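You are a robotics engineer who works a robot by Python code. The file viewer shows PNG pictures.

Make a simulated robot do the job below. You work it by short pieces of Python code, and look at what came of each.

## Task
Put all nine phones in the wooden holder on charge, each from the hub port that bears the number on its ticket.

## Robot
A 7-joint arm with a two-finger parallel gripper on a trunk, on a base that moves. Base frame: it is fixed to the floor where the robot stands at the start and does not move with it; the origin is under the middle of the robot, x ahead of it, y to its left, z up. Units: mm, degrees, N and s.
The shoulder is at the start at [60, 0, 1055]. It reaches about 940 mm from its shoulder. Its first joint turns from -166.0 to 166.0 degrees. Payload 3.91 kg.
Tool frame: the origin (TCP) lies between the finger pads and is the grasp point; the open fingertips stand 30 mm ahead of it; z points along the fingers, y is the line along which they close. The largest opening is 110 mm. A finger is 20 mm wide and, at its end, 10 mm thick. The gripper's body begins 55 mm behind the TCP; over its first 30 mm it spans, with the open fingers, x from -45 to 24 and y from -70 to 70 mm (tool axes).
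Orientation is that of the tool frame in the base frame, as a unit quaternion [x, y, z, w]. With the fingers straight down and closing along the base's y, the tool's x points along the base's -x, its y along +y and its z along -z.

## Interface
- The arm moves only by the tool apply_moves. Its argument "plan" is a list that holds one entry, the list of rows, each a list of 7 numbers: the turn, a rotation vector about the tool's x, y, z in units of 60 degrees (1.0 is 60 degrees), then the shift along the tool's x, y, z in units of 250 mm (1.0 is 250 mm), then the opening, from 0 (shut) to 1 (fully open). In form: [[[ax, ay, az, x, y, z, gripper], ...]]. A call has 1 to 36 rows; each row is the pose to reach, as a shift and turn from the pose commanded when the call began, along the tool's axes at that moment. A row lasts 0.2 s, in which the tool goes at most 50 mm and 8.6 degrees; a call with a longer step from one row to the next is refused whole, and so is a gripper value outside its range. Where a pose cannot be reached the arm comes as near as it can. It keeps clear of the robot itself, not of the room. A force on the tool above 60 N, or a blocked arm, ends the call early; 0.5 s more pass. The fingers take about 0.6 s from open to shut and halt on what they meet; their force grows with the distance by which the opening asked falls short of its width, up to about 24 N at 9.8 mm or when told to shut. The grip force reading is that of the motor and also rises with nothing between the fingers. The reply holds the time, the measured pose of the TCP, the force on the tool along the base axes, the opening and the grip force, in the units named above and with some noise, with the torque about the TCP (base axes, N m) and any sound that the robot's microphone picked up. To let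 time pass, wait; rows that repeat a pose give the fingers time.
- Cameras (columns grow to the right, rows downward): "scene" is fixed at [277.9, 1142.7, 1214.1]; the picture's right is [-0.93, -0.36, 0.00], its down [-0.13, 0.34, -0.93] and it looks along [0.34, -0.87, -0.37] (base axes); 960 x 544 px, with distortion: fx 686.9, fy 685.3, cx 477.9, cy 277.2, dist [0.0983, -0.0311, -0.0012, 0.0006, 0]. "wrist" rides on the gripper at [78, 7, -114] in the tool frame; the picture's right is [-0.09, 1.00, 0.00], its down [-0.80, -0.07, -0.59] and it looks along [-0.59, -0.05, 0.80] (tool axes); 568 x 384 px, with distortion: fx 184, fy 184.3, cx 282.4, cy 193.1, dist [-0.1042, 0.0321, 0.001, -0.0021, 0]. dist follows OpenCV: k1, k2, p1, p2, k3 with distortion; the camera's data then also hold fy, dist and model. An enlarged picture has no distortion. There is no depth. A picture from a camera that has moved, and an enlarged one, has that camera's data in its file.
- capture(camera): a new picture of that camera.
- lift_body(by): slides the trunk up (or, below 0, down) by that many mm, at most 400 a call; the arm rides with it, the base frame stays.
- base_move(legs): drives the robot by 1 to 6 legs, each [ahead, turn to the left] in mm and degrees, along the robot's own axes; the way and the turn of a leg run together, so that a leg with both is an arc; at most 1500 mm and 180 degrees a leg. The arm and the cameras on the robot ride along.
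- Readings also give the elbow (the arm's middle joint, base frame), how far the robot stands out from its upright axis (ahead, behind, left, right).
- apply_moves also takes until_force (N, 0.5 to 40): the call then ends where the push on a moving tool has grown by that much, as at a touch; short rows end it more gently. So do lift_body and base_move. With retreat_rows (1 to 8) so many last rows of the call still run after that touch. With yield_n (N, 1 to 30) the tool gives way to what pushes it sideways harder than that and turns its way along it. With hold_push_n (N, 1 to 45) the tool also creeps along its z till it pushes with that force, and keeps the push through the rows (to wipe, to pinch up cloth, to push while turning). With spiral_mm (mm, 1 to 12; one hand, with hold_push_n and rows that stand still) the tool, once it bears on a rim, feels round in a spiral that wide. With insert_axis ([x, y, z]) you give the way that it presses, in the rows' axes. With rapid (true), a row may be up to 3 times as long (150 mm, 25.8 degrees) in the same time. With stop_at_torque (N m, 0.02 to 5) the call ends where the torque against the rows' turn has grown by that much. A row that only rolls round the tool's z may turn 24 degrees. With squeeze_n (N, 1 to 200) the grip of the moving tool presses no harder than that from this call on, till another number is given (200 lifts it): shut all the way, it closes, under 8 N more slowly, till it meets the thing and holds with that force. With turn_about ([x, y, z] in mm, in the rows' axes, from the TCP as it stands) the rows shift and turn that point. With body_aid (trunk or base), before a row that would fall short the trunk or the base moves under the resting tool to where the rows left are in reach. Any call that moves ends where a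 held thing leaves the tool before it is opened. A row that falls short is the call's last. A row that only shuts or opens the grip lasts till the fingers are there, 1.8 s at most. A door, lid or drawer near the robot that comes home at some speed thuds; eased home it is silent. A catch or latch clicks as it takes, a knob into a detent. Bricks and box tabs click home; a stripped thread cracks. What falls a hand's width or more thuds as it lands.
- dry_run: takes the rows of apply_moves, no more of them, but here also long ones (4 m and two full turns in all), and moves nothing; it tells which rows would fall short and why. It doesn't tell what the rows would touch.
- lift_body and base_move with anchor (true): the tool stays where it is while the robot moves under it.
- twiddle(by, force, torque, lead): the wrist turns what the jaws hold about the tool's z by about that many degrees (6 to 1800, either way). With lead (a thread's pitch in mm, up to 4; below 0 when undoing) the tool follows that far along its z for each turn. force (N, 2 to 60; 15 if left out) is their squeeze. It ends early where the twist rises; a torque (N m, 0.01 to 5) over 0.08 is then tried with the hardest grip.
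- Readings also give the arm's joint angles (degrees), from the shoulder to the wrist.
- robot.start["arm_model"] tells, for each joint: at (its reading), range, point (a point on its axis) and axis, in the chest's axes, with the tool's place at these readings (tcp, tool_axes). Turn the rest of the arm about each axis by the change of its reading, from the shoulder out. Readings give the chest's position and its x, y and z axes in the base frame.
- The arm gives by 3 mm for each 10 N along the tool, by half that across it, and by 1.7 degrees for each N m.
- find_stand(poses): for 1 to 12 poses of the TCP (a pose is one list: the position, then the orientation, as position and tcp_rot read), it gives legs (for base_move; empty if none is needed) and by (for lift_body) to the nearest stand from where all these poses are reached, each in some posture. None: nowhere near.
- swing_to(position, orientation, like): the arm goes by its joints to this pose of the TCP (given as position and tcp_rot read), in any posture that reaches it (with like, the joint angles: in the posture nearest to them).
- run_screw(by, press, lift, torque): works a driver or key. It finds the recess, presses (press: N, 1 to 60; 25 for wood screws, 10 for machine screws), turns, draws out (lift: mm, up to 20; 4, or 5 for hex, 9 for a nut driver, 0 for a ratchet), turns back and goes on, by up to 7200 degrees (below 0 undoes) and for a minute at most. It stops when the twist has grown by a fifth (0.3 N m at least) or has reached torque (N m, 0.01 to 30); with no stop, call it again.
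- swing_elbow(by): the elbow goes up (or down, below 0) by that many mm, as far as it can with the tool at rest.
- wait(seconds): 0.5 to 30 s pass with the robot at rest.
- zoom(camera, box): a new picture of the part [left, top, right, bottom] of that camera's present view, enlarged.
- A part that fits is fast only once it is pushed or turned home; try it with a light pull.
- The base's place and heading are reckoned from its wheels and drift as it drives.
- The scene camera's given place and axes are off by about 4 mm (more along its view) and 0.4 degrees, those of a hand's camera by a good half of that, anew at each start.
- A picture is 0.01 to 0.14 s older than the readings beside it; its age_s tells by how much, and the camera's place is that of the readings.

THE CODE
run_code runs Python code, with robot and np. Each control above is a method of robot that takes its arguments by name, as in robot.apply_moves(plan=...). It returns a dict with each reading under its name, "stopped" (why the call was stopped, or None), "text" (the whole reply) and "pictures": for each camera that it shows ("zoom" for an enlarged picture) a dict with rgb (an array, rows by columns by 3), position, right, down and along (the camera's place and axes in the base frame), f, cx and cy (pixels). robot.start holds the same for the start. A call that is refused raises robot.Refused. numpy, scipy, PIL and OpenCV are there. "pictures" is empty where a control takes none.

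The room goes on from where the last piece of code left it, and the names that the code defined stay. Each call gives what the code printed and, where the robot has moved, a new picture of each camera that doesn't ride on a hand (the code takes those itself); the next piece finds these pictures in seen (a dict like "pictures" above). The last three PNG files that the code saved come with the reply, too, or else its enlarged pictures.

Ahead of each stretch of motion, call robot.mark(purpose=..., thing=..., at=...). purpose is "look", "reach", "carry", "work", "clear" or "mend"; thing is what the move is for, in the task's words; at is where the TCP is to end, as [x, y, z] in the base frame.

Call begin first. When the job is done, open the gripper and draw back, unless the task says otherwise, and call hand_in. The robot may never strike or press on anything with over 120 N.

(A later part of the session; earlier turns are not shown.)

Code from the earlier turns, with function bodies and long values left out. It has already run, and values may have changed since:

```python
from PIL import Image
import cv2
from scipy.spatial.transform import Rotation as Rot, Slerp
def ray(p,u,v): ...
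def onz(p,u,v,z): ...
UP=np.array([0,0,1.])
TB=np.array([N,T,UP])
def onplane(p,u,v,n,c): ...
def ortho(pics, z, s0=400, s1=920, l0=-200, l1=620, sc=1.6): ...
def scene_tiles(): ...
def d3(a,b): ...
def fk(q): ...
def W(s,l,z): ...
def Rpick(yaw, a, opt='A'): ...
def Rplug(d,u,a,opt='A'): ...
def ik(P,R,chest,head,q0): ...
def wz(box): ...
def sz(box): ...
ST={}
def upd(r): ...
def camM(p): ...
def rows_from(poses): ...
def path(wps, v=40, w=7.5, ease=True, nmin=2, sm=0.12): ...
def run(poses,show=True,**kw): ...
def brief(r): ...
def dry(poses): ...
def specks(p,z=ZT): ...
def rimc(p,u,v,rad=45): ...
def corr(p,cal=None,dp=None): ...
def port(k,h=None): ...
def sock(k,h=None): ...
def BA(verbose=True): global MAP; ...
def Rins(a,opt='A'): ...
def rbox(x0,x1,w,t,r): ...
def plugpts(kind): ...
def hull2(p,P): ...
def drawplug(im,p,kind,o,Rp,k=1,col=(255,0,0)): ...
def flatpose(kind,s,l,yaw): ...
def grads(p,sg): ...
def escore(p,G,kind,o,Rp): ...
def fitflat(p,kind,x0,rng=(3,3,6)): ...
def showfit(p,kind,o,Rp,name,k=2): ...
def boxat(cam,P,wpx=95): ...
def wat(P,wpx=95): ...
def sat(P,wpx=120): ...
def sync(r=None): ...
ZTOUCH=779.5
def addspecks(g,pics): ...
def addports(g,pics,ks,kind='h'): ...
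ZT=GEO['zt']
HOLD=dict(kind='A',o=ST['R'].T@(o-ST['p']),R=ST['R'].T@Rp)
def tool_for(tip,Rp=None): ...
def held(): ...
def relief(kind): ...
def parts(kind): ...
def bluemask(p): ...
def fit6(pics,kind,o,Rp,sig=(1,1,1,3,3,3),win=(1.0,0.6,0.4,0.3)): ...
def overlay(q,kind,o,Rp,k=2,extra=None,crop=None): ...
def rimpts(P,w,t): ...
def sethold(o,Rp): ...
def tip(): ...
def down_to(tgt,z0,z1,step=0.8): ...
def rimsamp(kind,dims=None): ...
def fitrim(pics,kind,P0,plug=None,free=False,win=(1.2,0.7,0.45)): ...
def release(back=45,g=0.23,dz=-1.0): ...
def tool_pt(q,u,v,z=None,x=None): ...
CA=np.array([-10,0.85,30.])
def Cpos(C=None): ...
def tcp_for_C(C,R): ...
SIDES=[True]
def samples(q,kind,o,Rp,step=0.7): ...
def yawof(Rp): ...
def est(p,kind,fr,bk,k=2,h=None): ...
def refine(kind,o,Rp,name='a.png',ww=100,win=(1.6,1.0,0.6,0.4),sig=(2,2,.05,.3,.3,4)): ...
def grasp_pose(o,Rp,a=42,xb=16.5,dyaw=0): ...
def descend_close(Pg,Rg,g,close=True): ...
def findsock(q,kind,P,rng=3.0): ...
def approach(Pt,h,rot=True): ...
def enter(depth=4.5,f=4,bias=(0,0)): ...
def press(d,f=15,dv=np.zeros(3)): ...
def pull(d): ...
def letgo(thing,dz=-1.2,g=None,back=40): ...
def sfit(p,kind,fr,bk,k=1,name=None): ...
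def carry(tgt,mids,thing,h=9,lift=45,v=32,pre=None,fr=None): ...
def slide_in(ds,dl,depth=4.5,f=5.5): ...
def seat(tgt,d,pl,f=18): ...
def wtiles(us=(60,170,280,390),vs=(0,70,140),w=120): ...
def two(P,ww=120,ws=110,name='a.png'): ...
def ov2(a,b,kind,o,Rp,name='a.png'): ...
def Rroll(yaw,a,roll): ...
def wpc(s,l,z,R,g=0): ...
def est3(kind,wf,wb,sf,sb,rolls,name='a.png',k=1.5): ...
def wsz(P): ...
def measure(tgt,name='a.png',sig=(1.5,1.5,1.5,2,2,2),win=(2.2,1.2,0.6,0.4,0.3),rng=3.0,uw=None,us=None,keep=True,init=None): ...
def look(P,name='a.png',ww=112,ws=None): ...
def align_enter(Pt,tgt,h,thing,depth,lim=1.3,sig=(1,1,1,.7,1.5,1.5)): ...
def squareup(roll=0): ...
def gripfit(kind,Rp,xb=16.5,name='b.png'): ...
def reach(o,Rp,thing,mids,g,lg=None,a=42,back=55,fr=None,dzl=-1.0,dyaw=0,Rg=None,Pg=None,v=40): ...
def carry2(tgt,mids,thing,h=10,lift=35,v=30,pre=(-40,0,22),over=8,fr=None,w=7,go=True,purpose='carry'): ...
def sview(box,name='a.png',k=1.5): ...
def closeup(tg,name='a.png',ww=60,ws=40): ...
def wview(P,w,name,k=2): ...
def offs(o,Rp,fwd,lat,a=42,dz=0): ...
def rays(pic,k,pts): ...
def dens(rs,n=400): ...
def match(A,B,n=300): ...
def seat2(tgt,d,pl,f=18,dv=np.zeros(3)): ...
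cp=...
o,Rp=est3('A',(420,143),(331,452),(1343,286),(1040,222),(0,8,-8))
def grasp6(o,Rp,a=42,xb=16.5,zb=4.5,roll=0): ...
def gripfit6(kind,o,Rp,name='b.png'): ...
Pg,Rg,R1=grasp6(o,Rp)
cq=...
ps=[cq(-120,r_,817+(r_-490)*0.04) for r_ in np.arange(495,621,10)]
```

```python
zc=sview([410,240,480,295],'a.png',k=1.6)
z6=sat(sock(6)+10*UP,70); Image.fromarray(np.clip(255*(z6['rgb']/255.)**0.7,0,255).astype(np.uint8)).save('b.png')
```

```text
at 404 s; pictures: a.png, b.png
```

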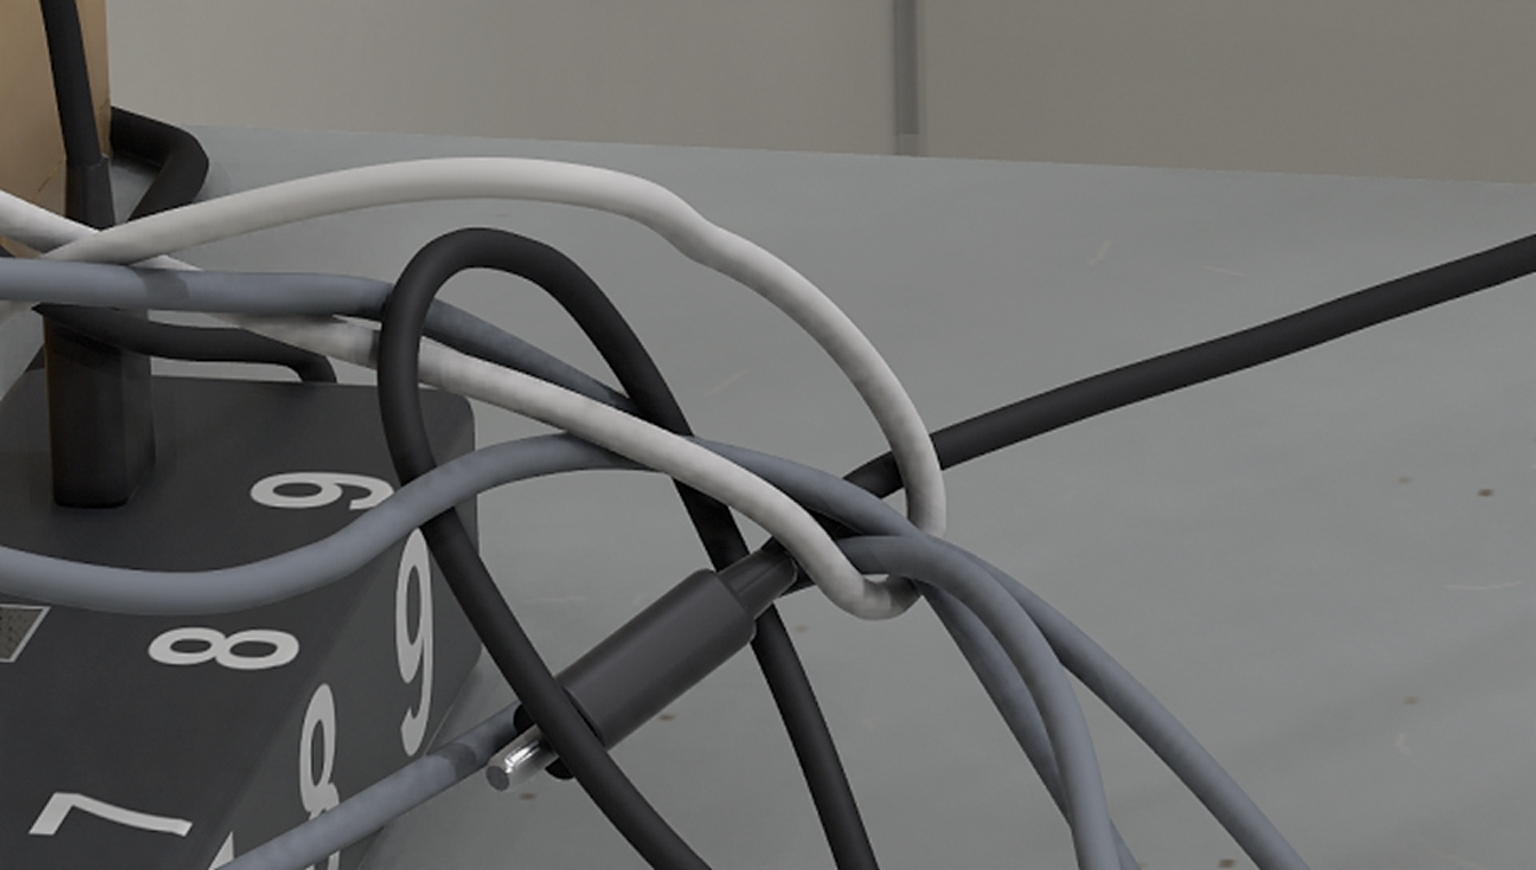

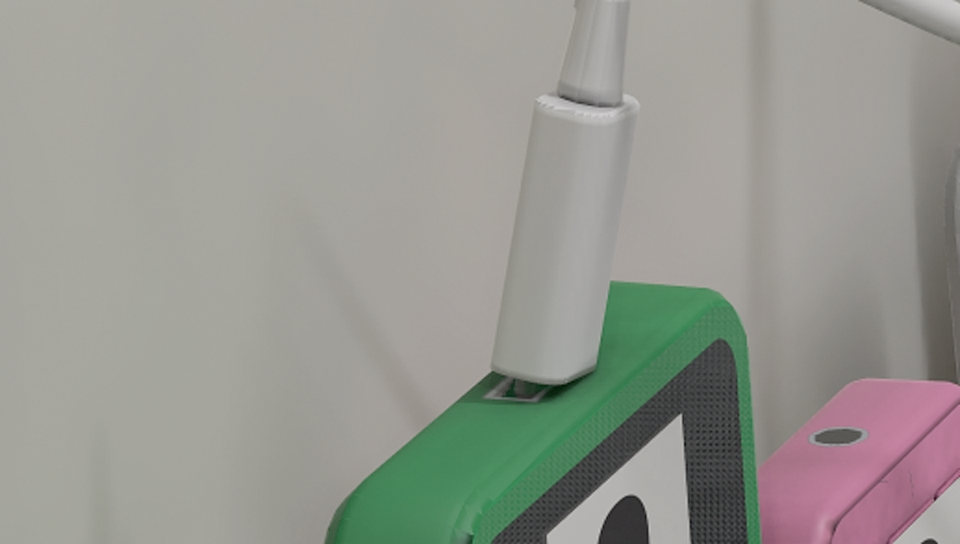

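```python
def cr(s,l,z,yaw,a=55):
    R=Rpick(yaw,a); return (tcp_for_C(W(s,l,z),R),R,0)
print(TB@Cpos())
ps=path([cr(540,-325,822,-111),cr(640,-352,824,-101),cr(740,-358,826,-92)],v=32)
d=dry(ps+[cr(740,-400,826,-92),cr(740,-440,826,-92)])
if d['text'].startswith('every'):
    r=run(ps)
    z1=sview([300,220,620,470],'b.png',k=1.6); zc=sview([375,240,465,300],'a.png',k=1.6)
```

```text
[ 457.86 -282.99  817.34]
would fall short: row 12, 13 (row 12: the arm is stretched; short by 19.0 mm and 0.0 degrees; no clear posture reaches the last pose from here; it does with the base 200.0 mm ahead and 0.0 to the left; with body_aid the robot looks for a place from which the rows are in reach)
at 404 s; pictures: scene
```

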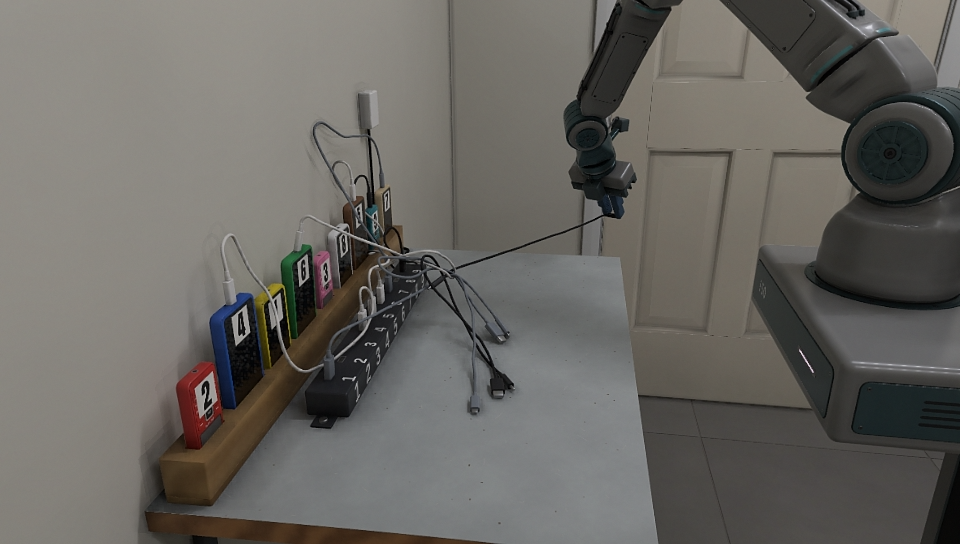

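```python
ps=path([cr(540,-322,822,-106,52),cr(620,-345,824,-92,48),cr(690,-352,826,-80,45)],v=32)
d=dry(ps+[cr(686,-395,826,-80,45),cr(682,-440,826,-80,45)])
if d['text'].startswith('every'):
    r=run(ps)
    z1=sview([300,220,620,470],'b.png',k=1.6); zc=sview([385,240,475,300],'a.png',k=1.6)
```

```text
every row is in reach
stop: None | tcp [ 687.44 -336.84  857.85] | F [-0.57  1.06 -0.5 ] | gw 15.0 23.5 | q [ 38.  60.  -1.  72. -70.  28. -80.] | t 406.3
   > joints allow a turn about the tool's z of: [340.0, -90.0]
at 406 s; pictures: scene, b.png, a.png
```

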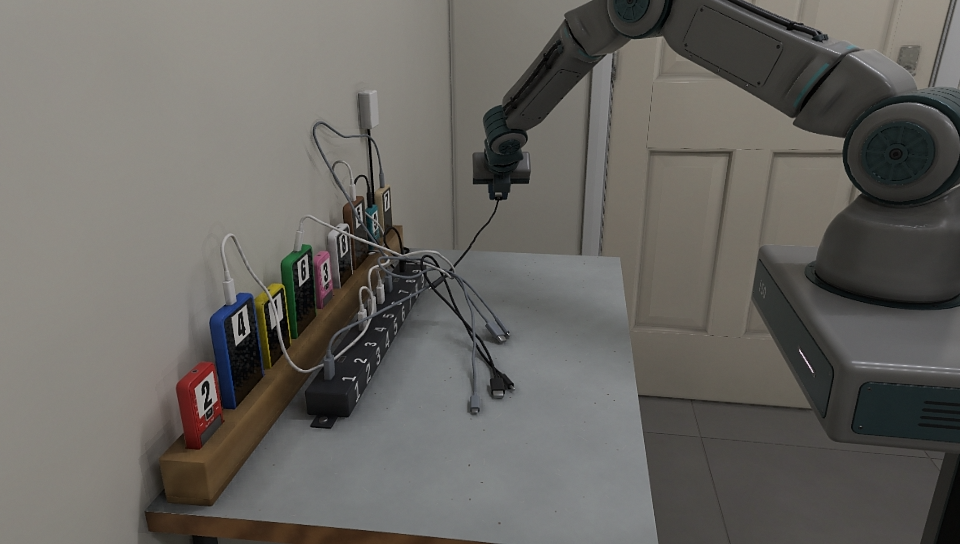

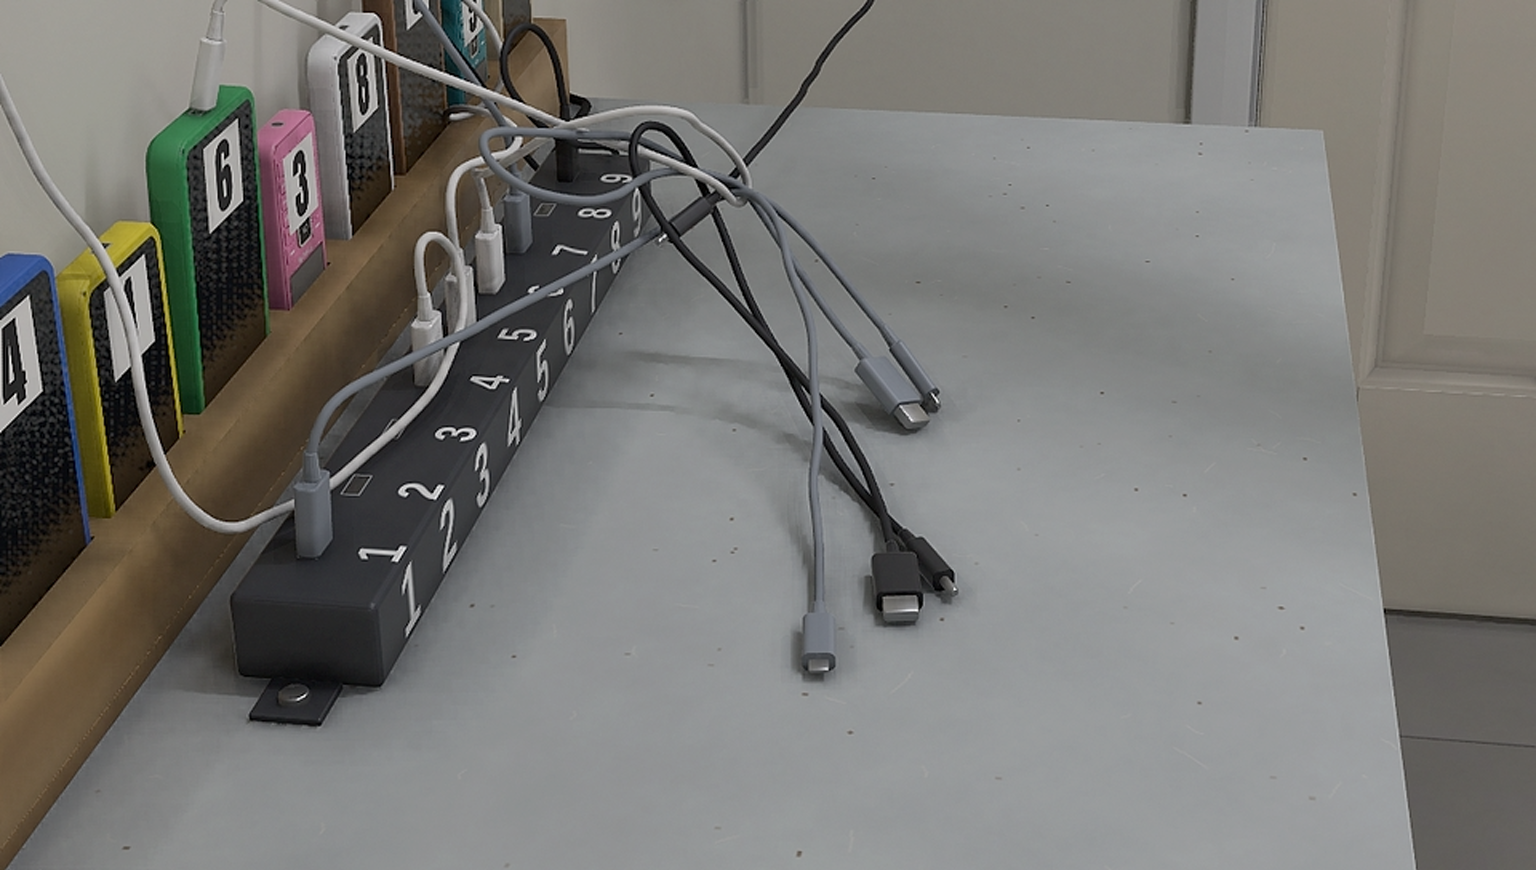

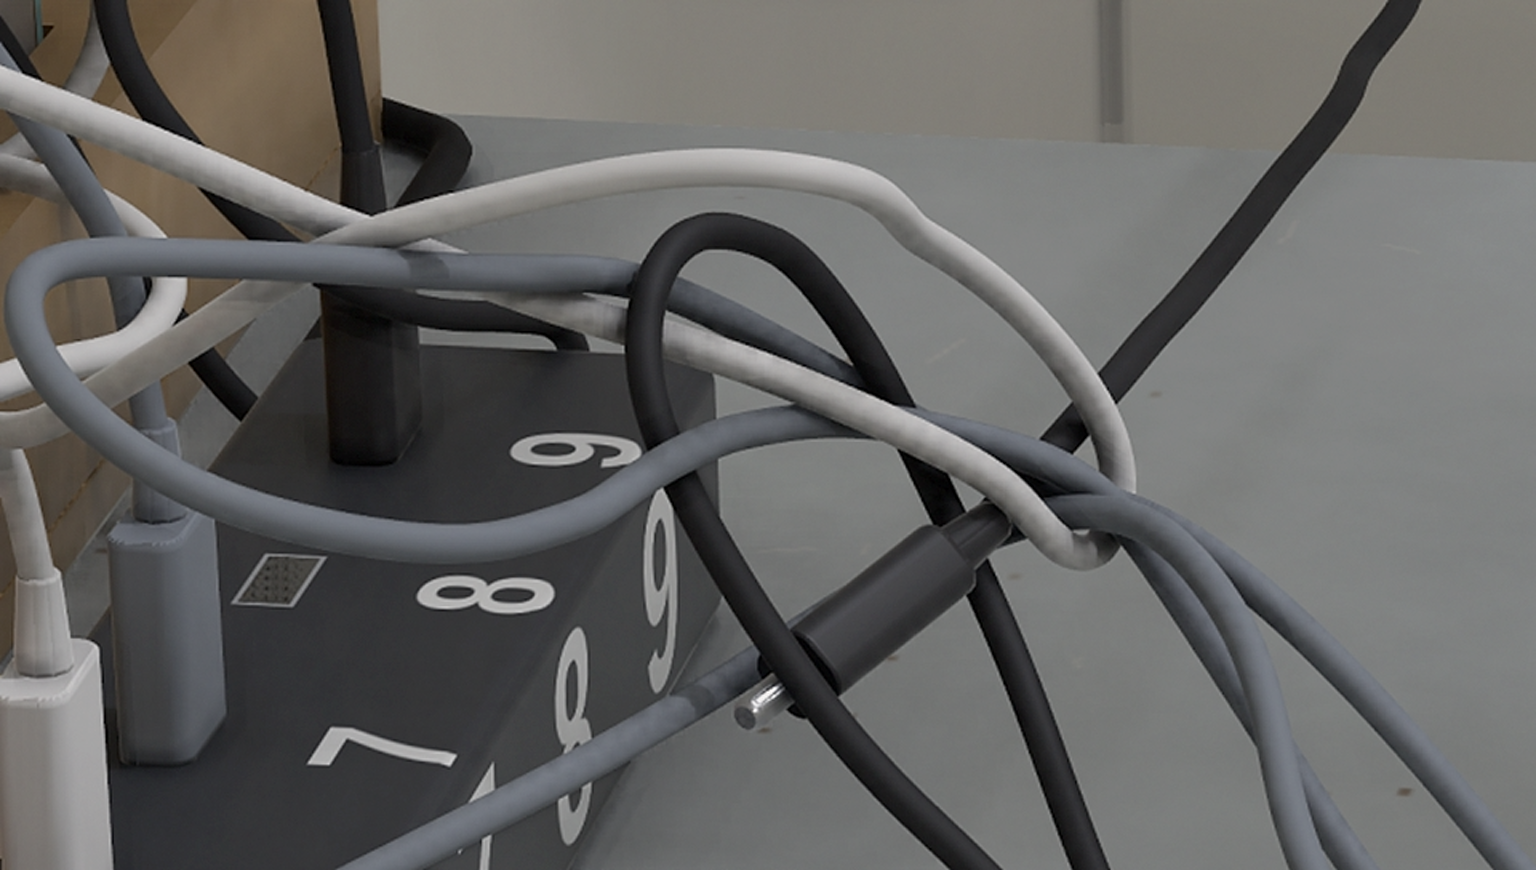

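```python
ps=[cr(690-(i*0.09),-352-i,826,-80,45) for i in np.arange(4,85,5)]
r=run(ps,until_force=2.5); print(TB@Cpos())
z1=sview([300,220,620,470],'b.png',k=1.6); zc=sview([385,240,475,300],'a.png',k=1.6)
```

```text
stop: stopped in row 15: the force on the tool changed by as much as was asked; the commanded pose now lies on the row's line, as far along as the tool got | tcp [ 683.16 -399.01  852.02] | F [-0.05  2.89  0.5 ] | gw 15.0 23.6 | q [ 45.  67.   5.  58. -64.  31. -95.] | t 409.7
   > joints allow a turn about the tool's z of: [330.0, -80.0]
   > stopped in row 15: the force on the tool changed by as much as was asked; the commanded pose now lies on the row's line, as far along as the tool got
[ 684.78 -412.94  823.67]
at 411 s; pictures: scene, b.png, a.png
```

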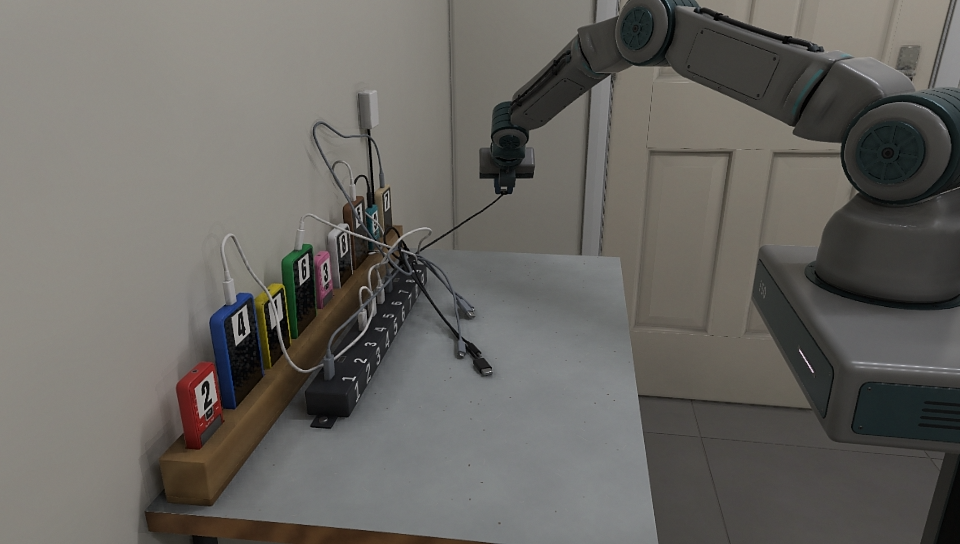

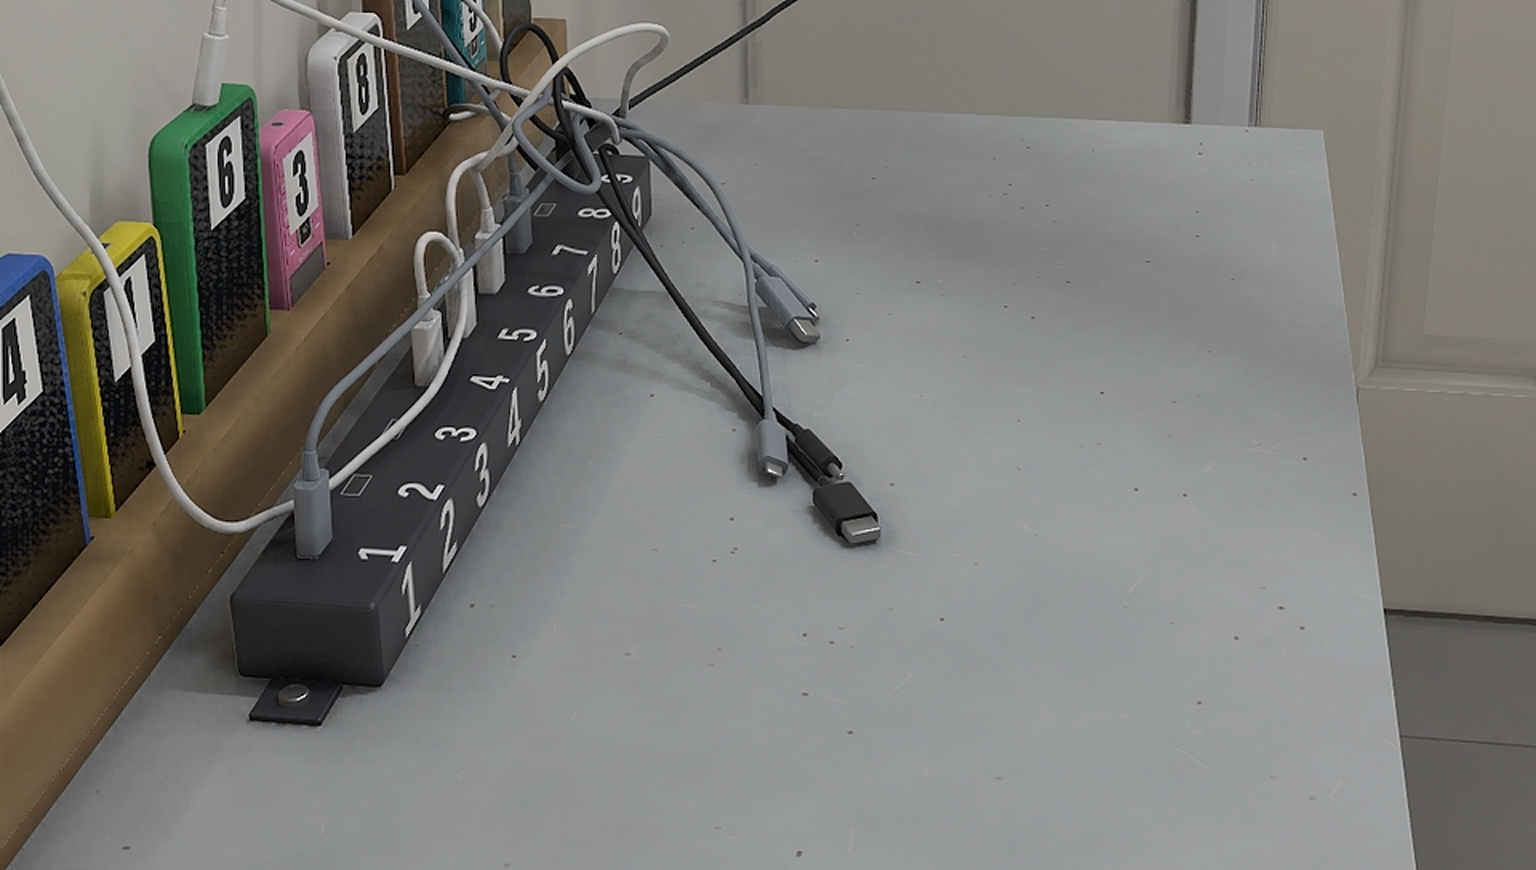

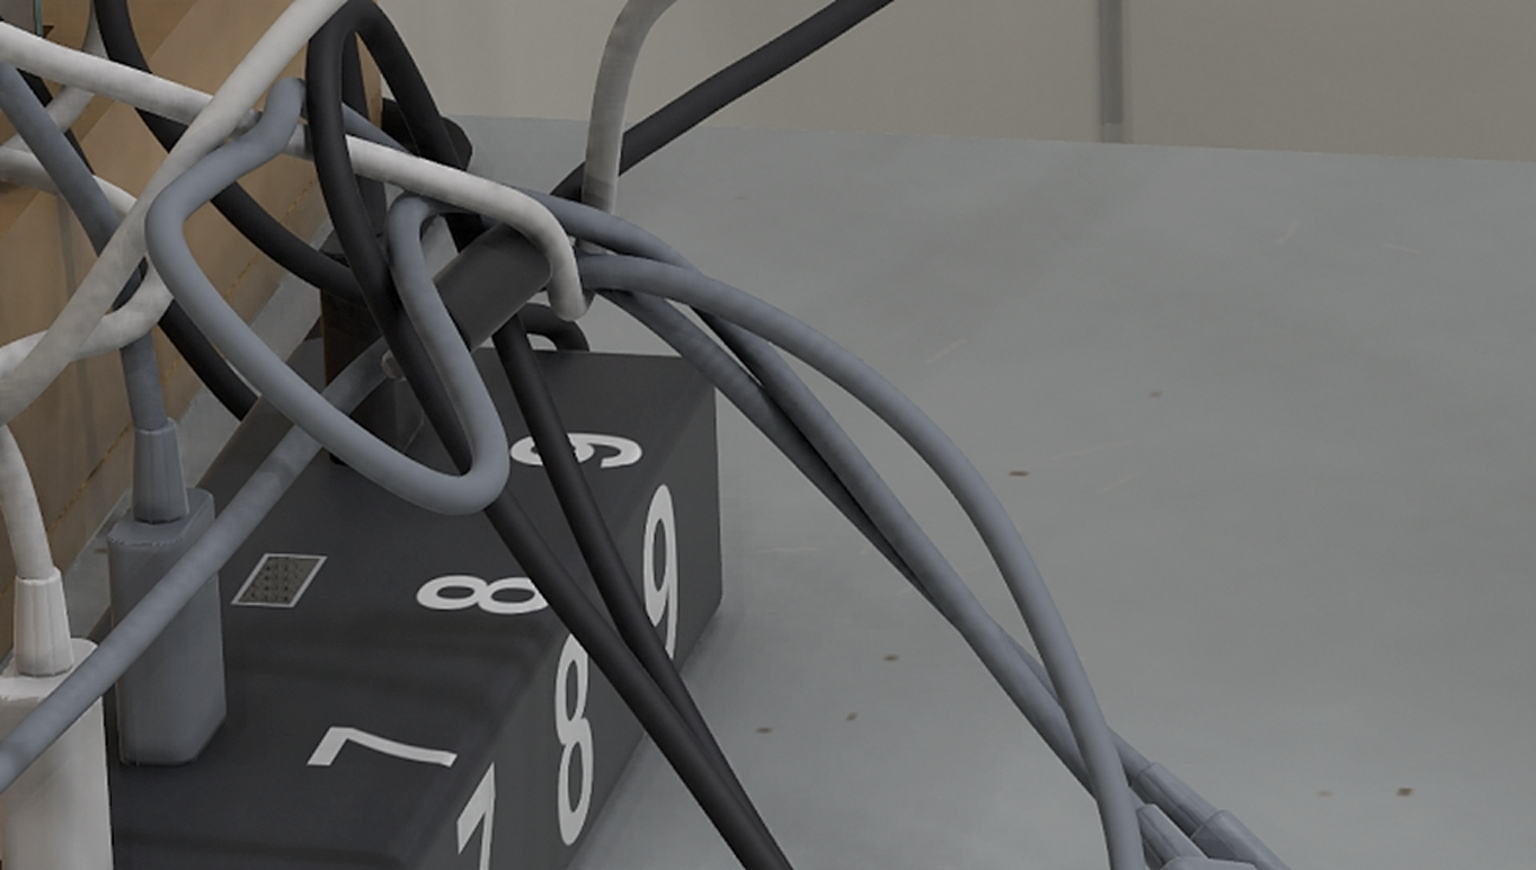

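```python
z6=sat(sock(6)-10*UP,130); Image.fromarray(np.clip(255*(z6['rgb']/255.)**0.7,0,255).astype(np.uint8)).save('b.png')
zc=sview([385,222,445,272],'a.png',k=1.6)
```

```text
at 415 s; pictures: b.png, a.png
```

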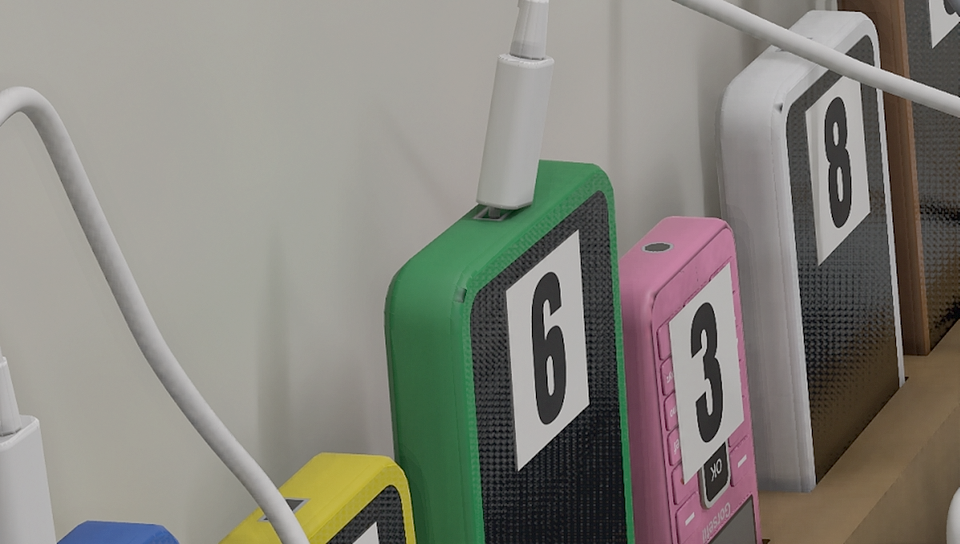

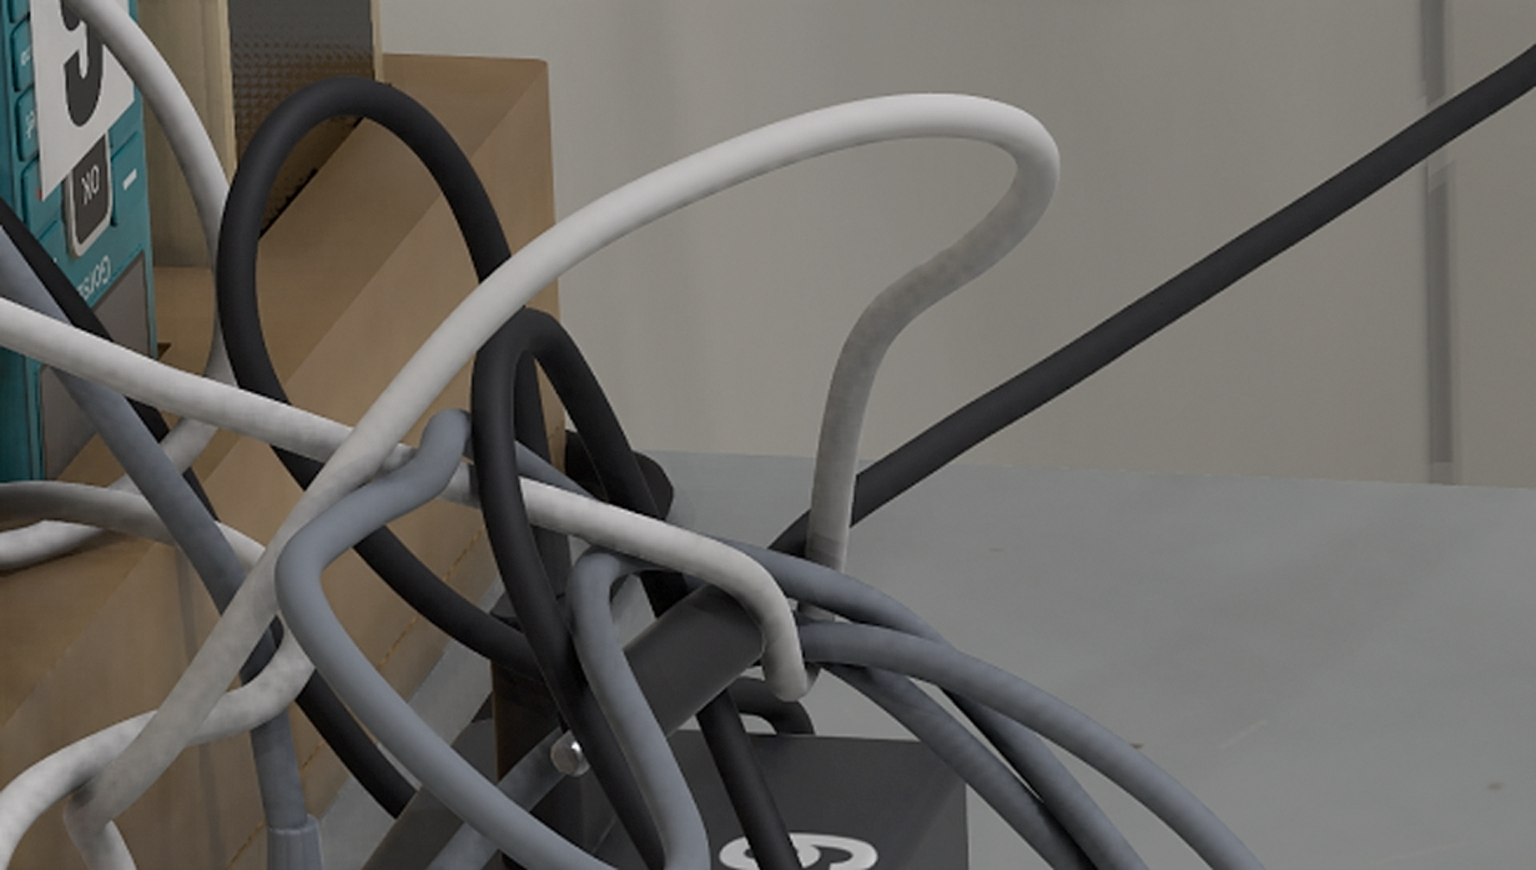

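```python
q=corr(zc); o_,d_=ray(q,730/1.6,620/1.6); Ph=ST['p']+ST['R']@(HOLD['o']-36*HOLD['R'][:,0])
for t in np.arange(950,1250,30):
    X=o_+t*d_/np.linalg.norm(d_); print(np.round(TB@X),'to hand',round(np.linalg.norm(X-Ph)),'to phone',round(np.linalg.norm(X-W(862,275,975))),'to port1',round(np.linalg.norm(X-W(803,374,850))))
print(TB@Ph)
sc=corr(z1)
for px in [(1322,131),(1000,120),(660,103)]: print(TB@onz(sc,px[0]/1.6,px[1]/1.6,ZT))
```

```text
[748. 175. 889.] to hand 577 to phone 174 to port1 210
[755. 148. 879.] to hand 550 to phone 192 to port1 233
[762. 121. 869.] to hand 523 to phone 212 to port1 257
[769.  93. 859.] to hand 497 to phone 235 to port1 283
[775.  66. 848.] to hand 470 to phone 259 to port1 309
[782.  39. 838.] to hand 445 to phone 285 to port1 336
[789.  11. 828.] to hand 420 to phone 311 to port1 364
[796. -16. 817.] to hand 395 to phone 338 to port1 392
[802. -43. 807.] to hand 372 to phone 365 to port1 420
[809. -71. 797.] to hand 349 to phone 393 to port1 448
[ 682.08 -394.78  828.58]
[ 445.38 -163.34  780.02]
[ 614.02 -159.21  780.02]
[ 799.29 -163.26  780.02]
at 415 s; pictures: none, as the robot has not moved
```

```python
import inspect
c=robot.capture(camera='scene'); Image.fromarray(c['pictures']['scene']['rgb']).save('a.png')
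print(TB@ST['p'],TB@Cpos(),ST['q'])
```

```text
[ 683.16 -399.01  852.02] [ 684.78 -412.94  823.67] [ 45.3  67.1   4.7  58.2 -64.2  31.3 -94.7]
at 415 s; pictures: a.png
```

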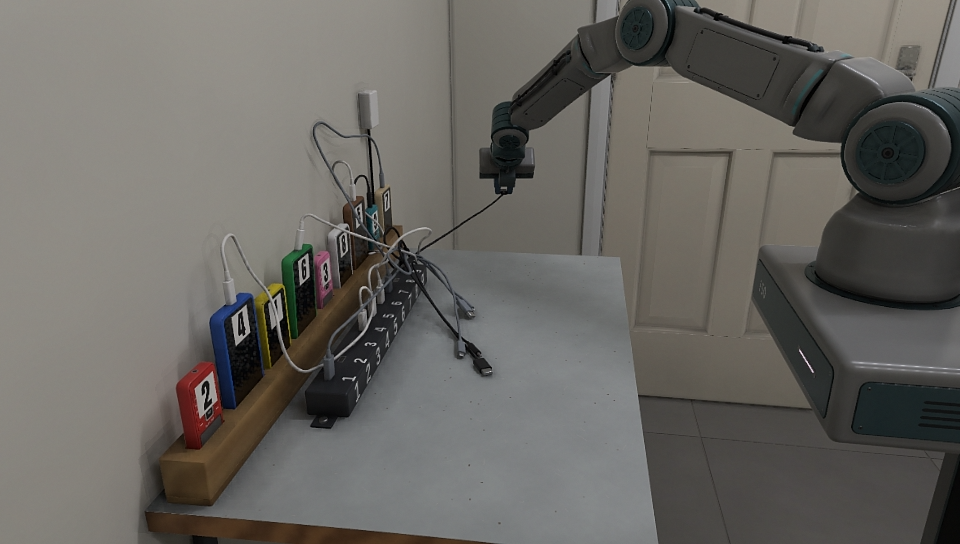

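```python
v1=sview([280,180,520,390],'a.png',2)
```

```text
at 415 s; pictures: a.png
```

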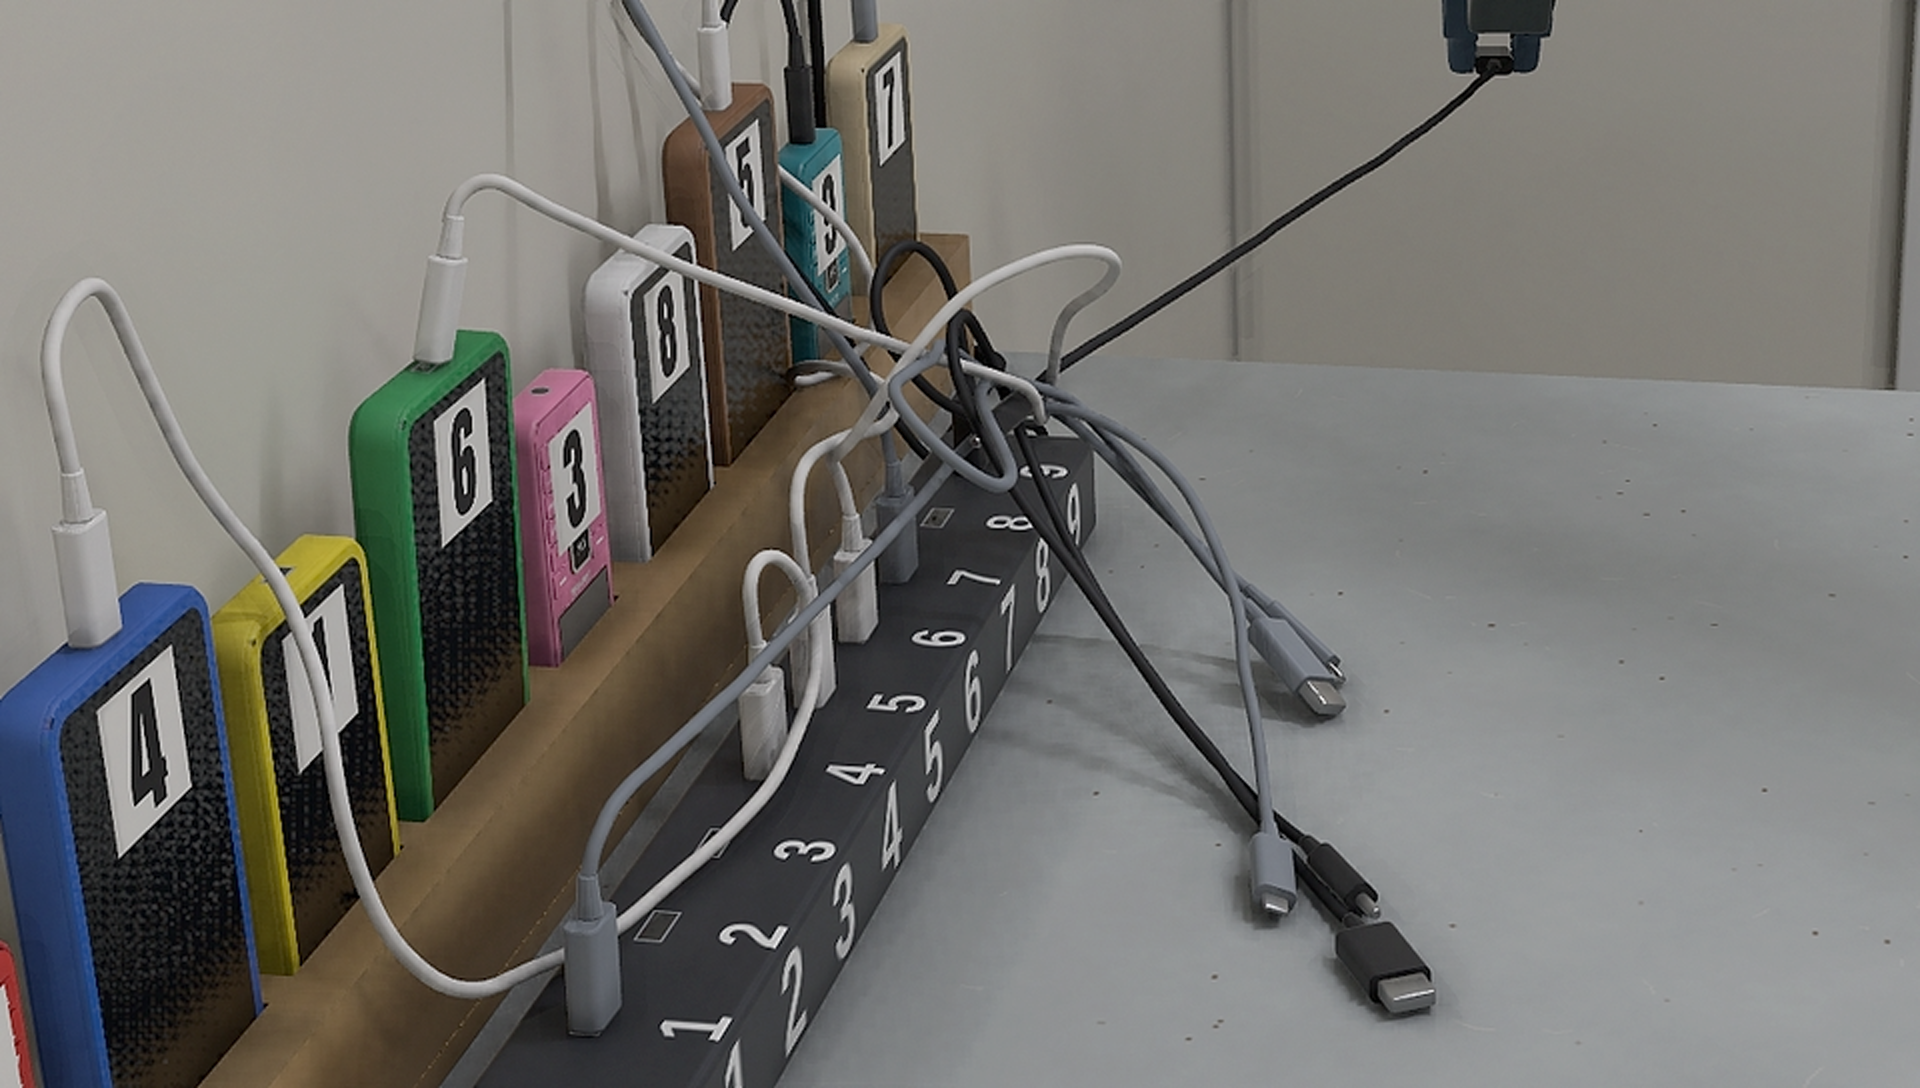

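```python
wps=[cr(672,-375,826,-88,42),cr(615,-265,822,-115,42),cr(555,-140,808,-148,42),cr(528,-75,790,-158,42),cr(527,-72,ZTOUCH+3,-158,42)]
ps=path(wps,v=35,w=7); print(len(ps)); d=dry(ps)
if d['text'].startswith('every'):
    robot.mark(purpose='mend',thing='black cable USB plug (slacken its lead, set it on the table)',at=cr(527,-72,ZTOUCH,-158,42)[0].tolist())
    r=run(ps)
    print(TB@Cpos(),ST['q'])
    v1=sview([280,180,560,400],'a.png',1.6)
    c=robot.capture(camera='wrist'); Image.fromarray(cv2.resize(c['pictures']['wrist']['rgb'],None,fx=2,fy=2)).save('b.png')
```

```text
14
every row is in reach
stop: None | tcp [538.66 -68.05 810.64] | F [ 0.33 -0.8   0.6 ] | gw 15.0 23.9 | q [ 20.  58.  -3.  91. -31.  71. -24.] | t 417.8
   > joints allow a turn about the tool's z of: [270.0, -170.0]
[523.78 -73.26 783.22] [ 20.1  57.9  -3.3  91.2 -31.   71.4 -24.2]
at 418 s; pictures: scene, a.png, b.png
```

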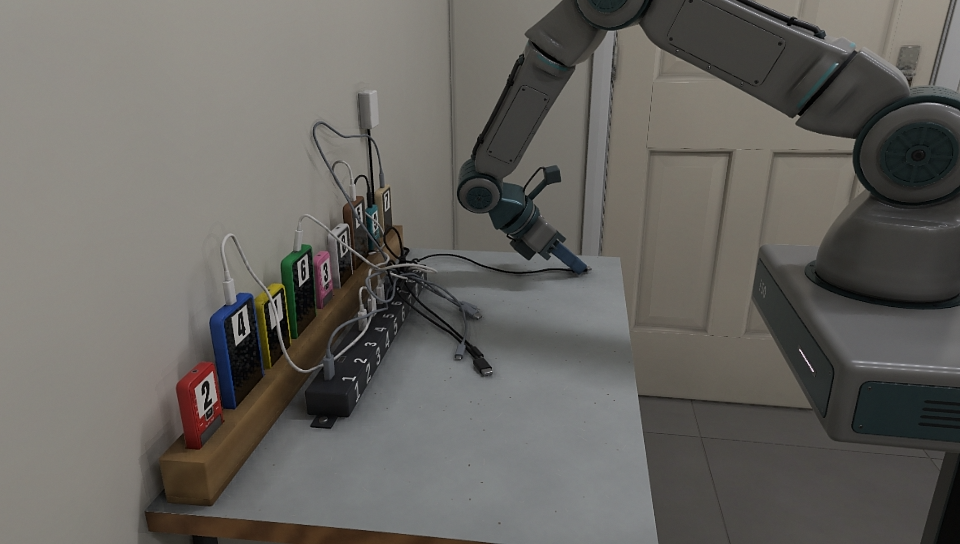

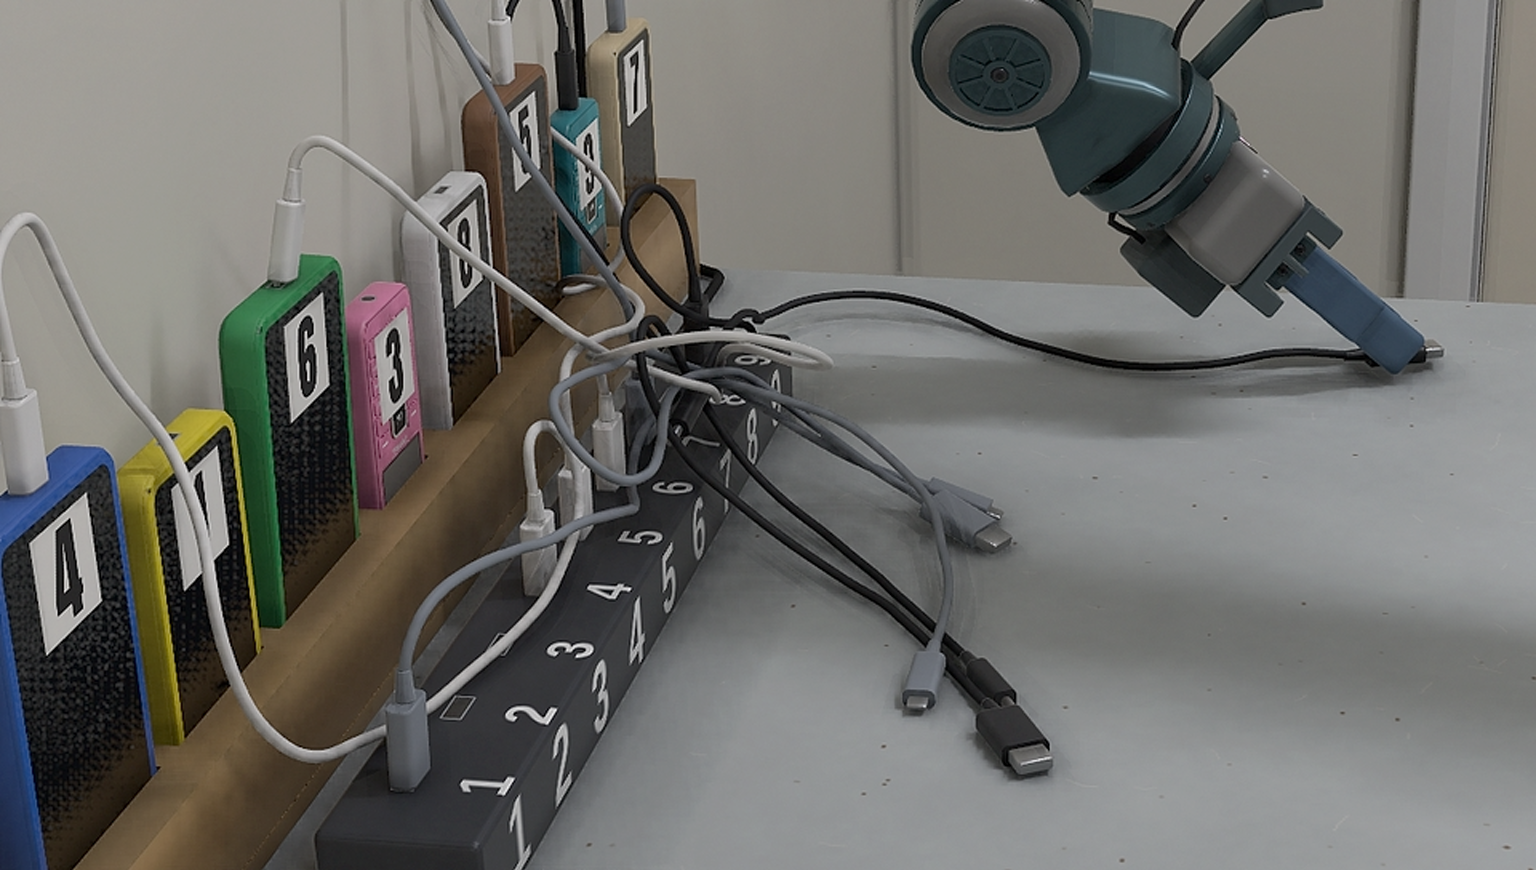

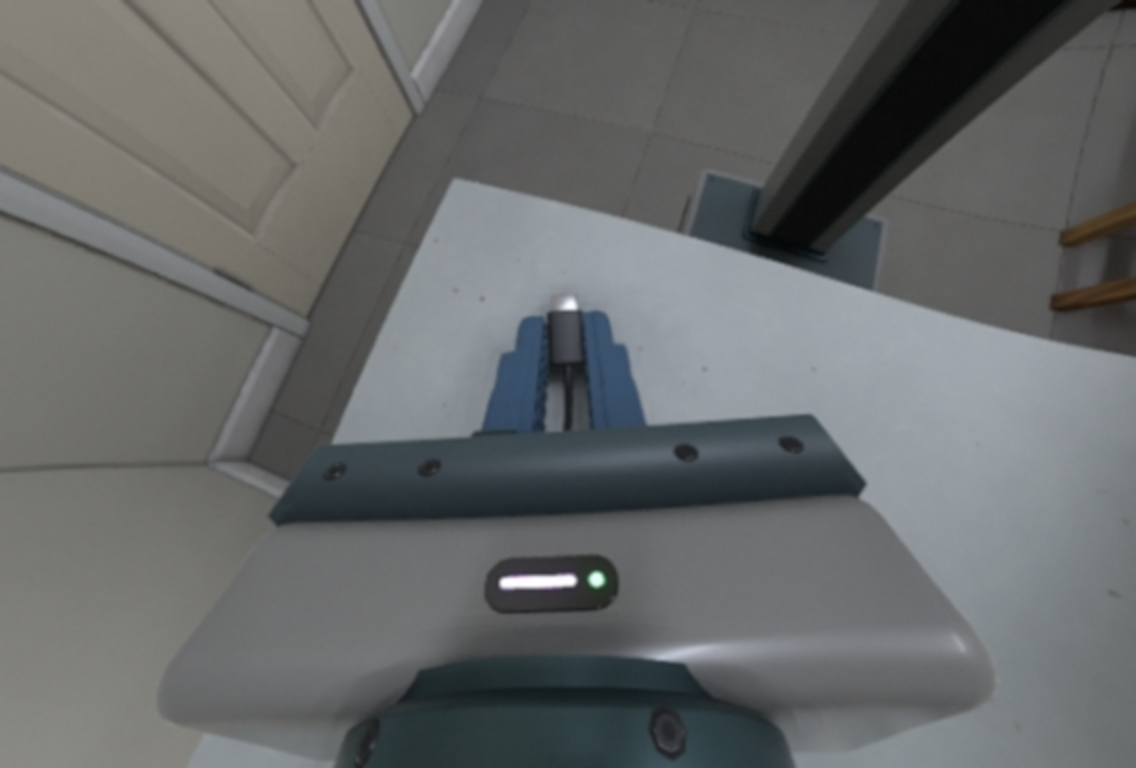

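```python
v1=sview([365,235,485,330],'a.png',1.5)
v2=sview([435,285,500,330],'b.png',1.3)
print(v1['rgb'].shape,v2['rgb'].shape)
```

```text
(544, 960, 3) (544, 960, 3)
at 418 s; pictures: a.png, b.png
```

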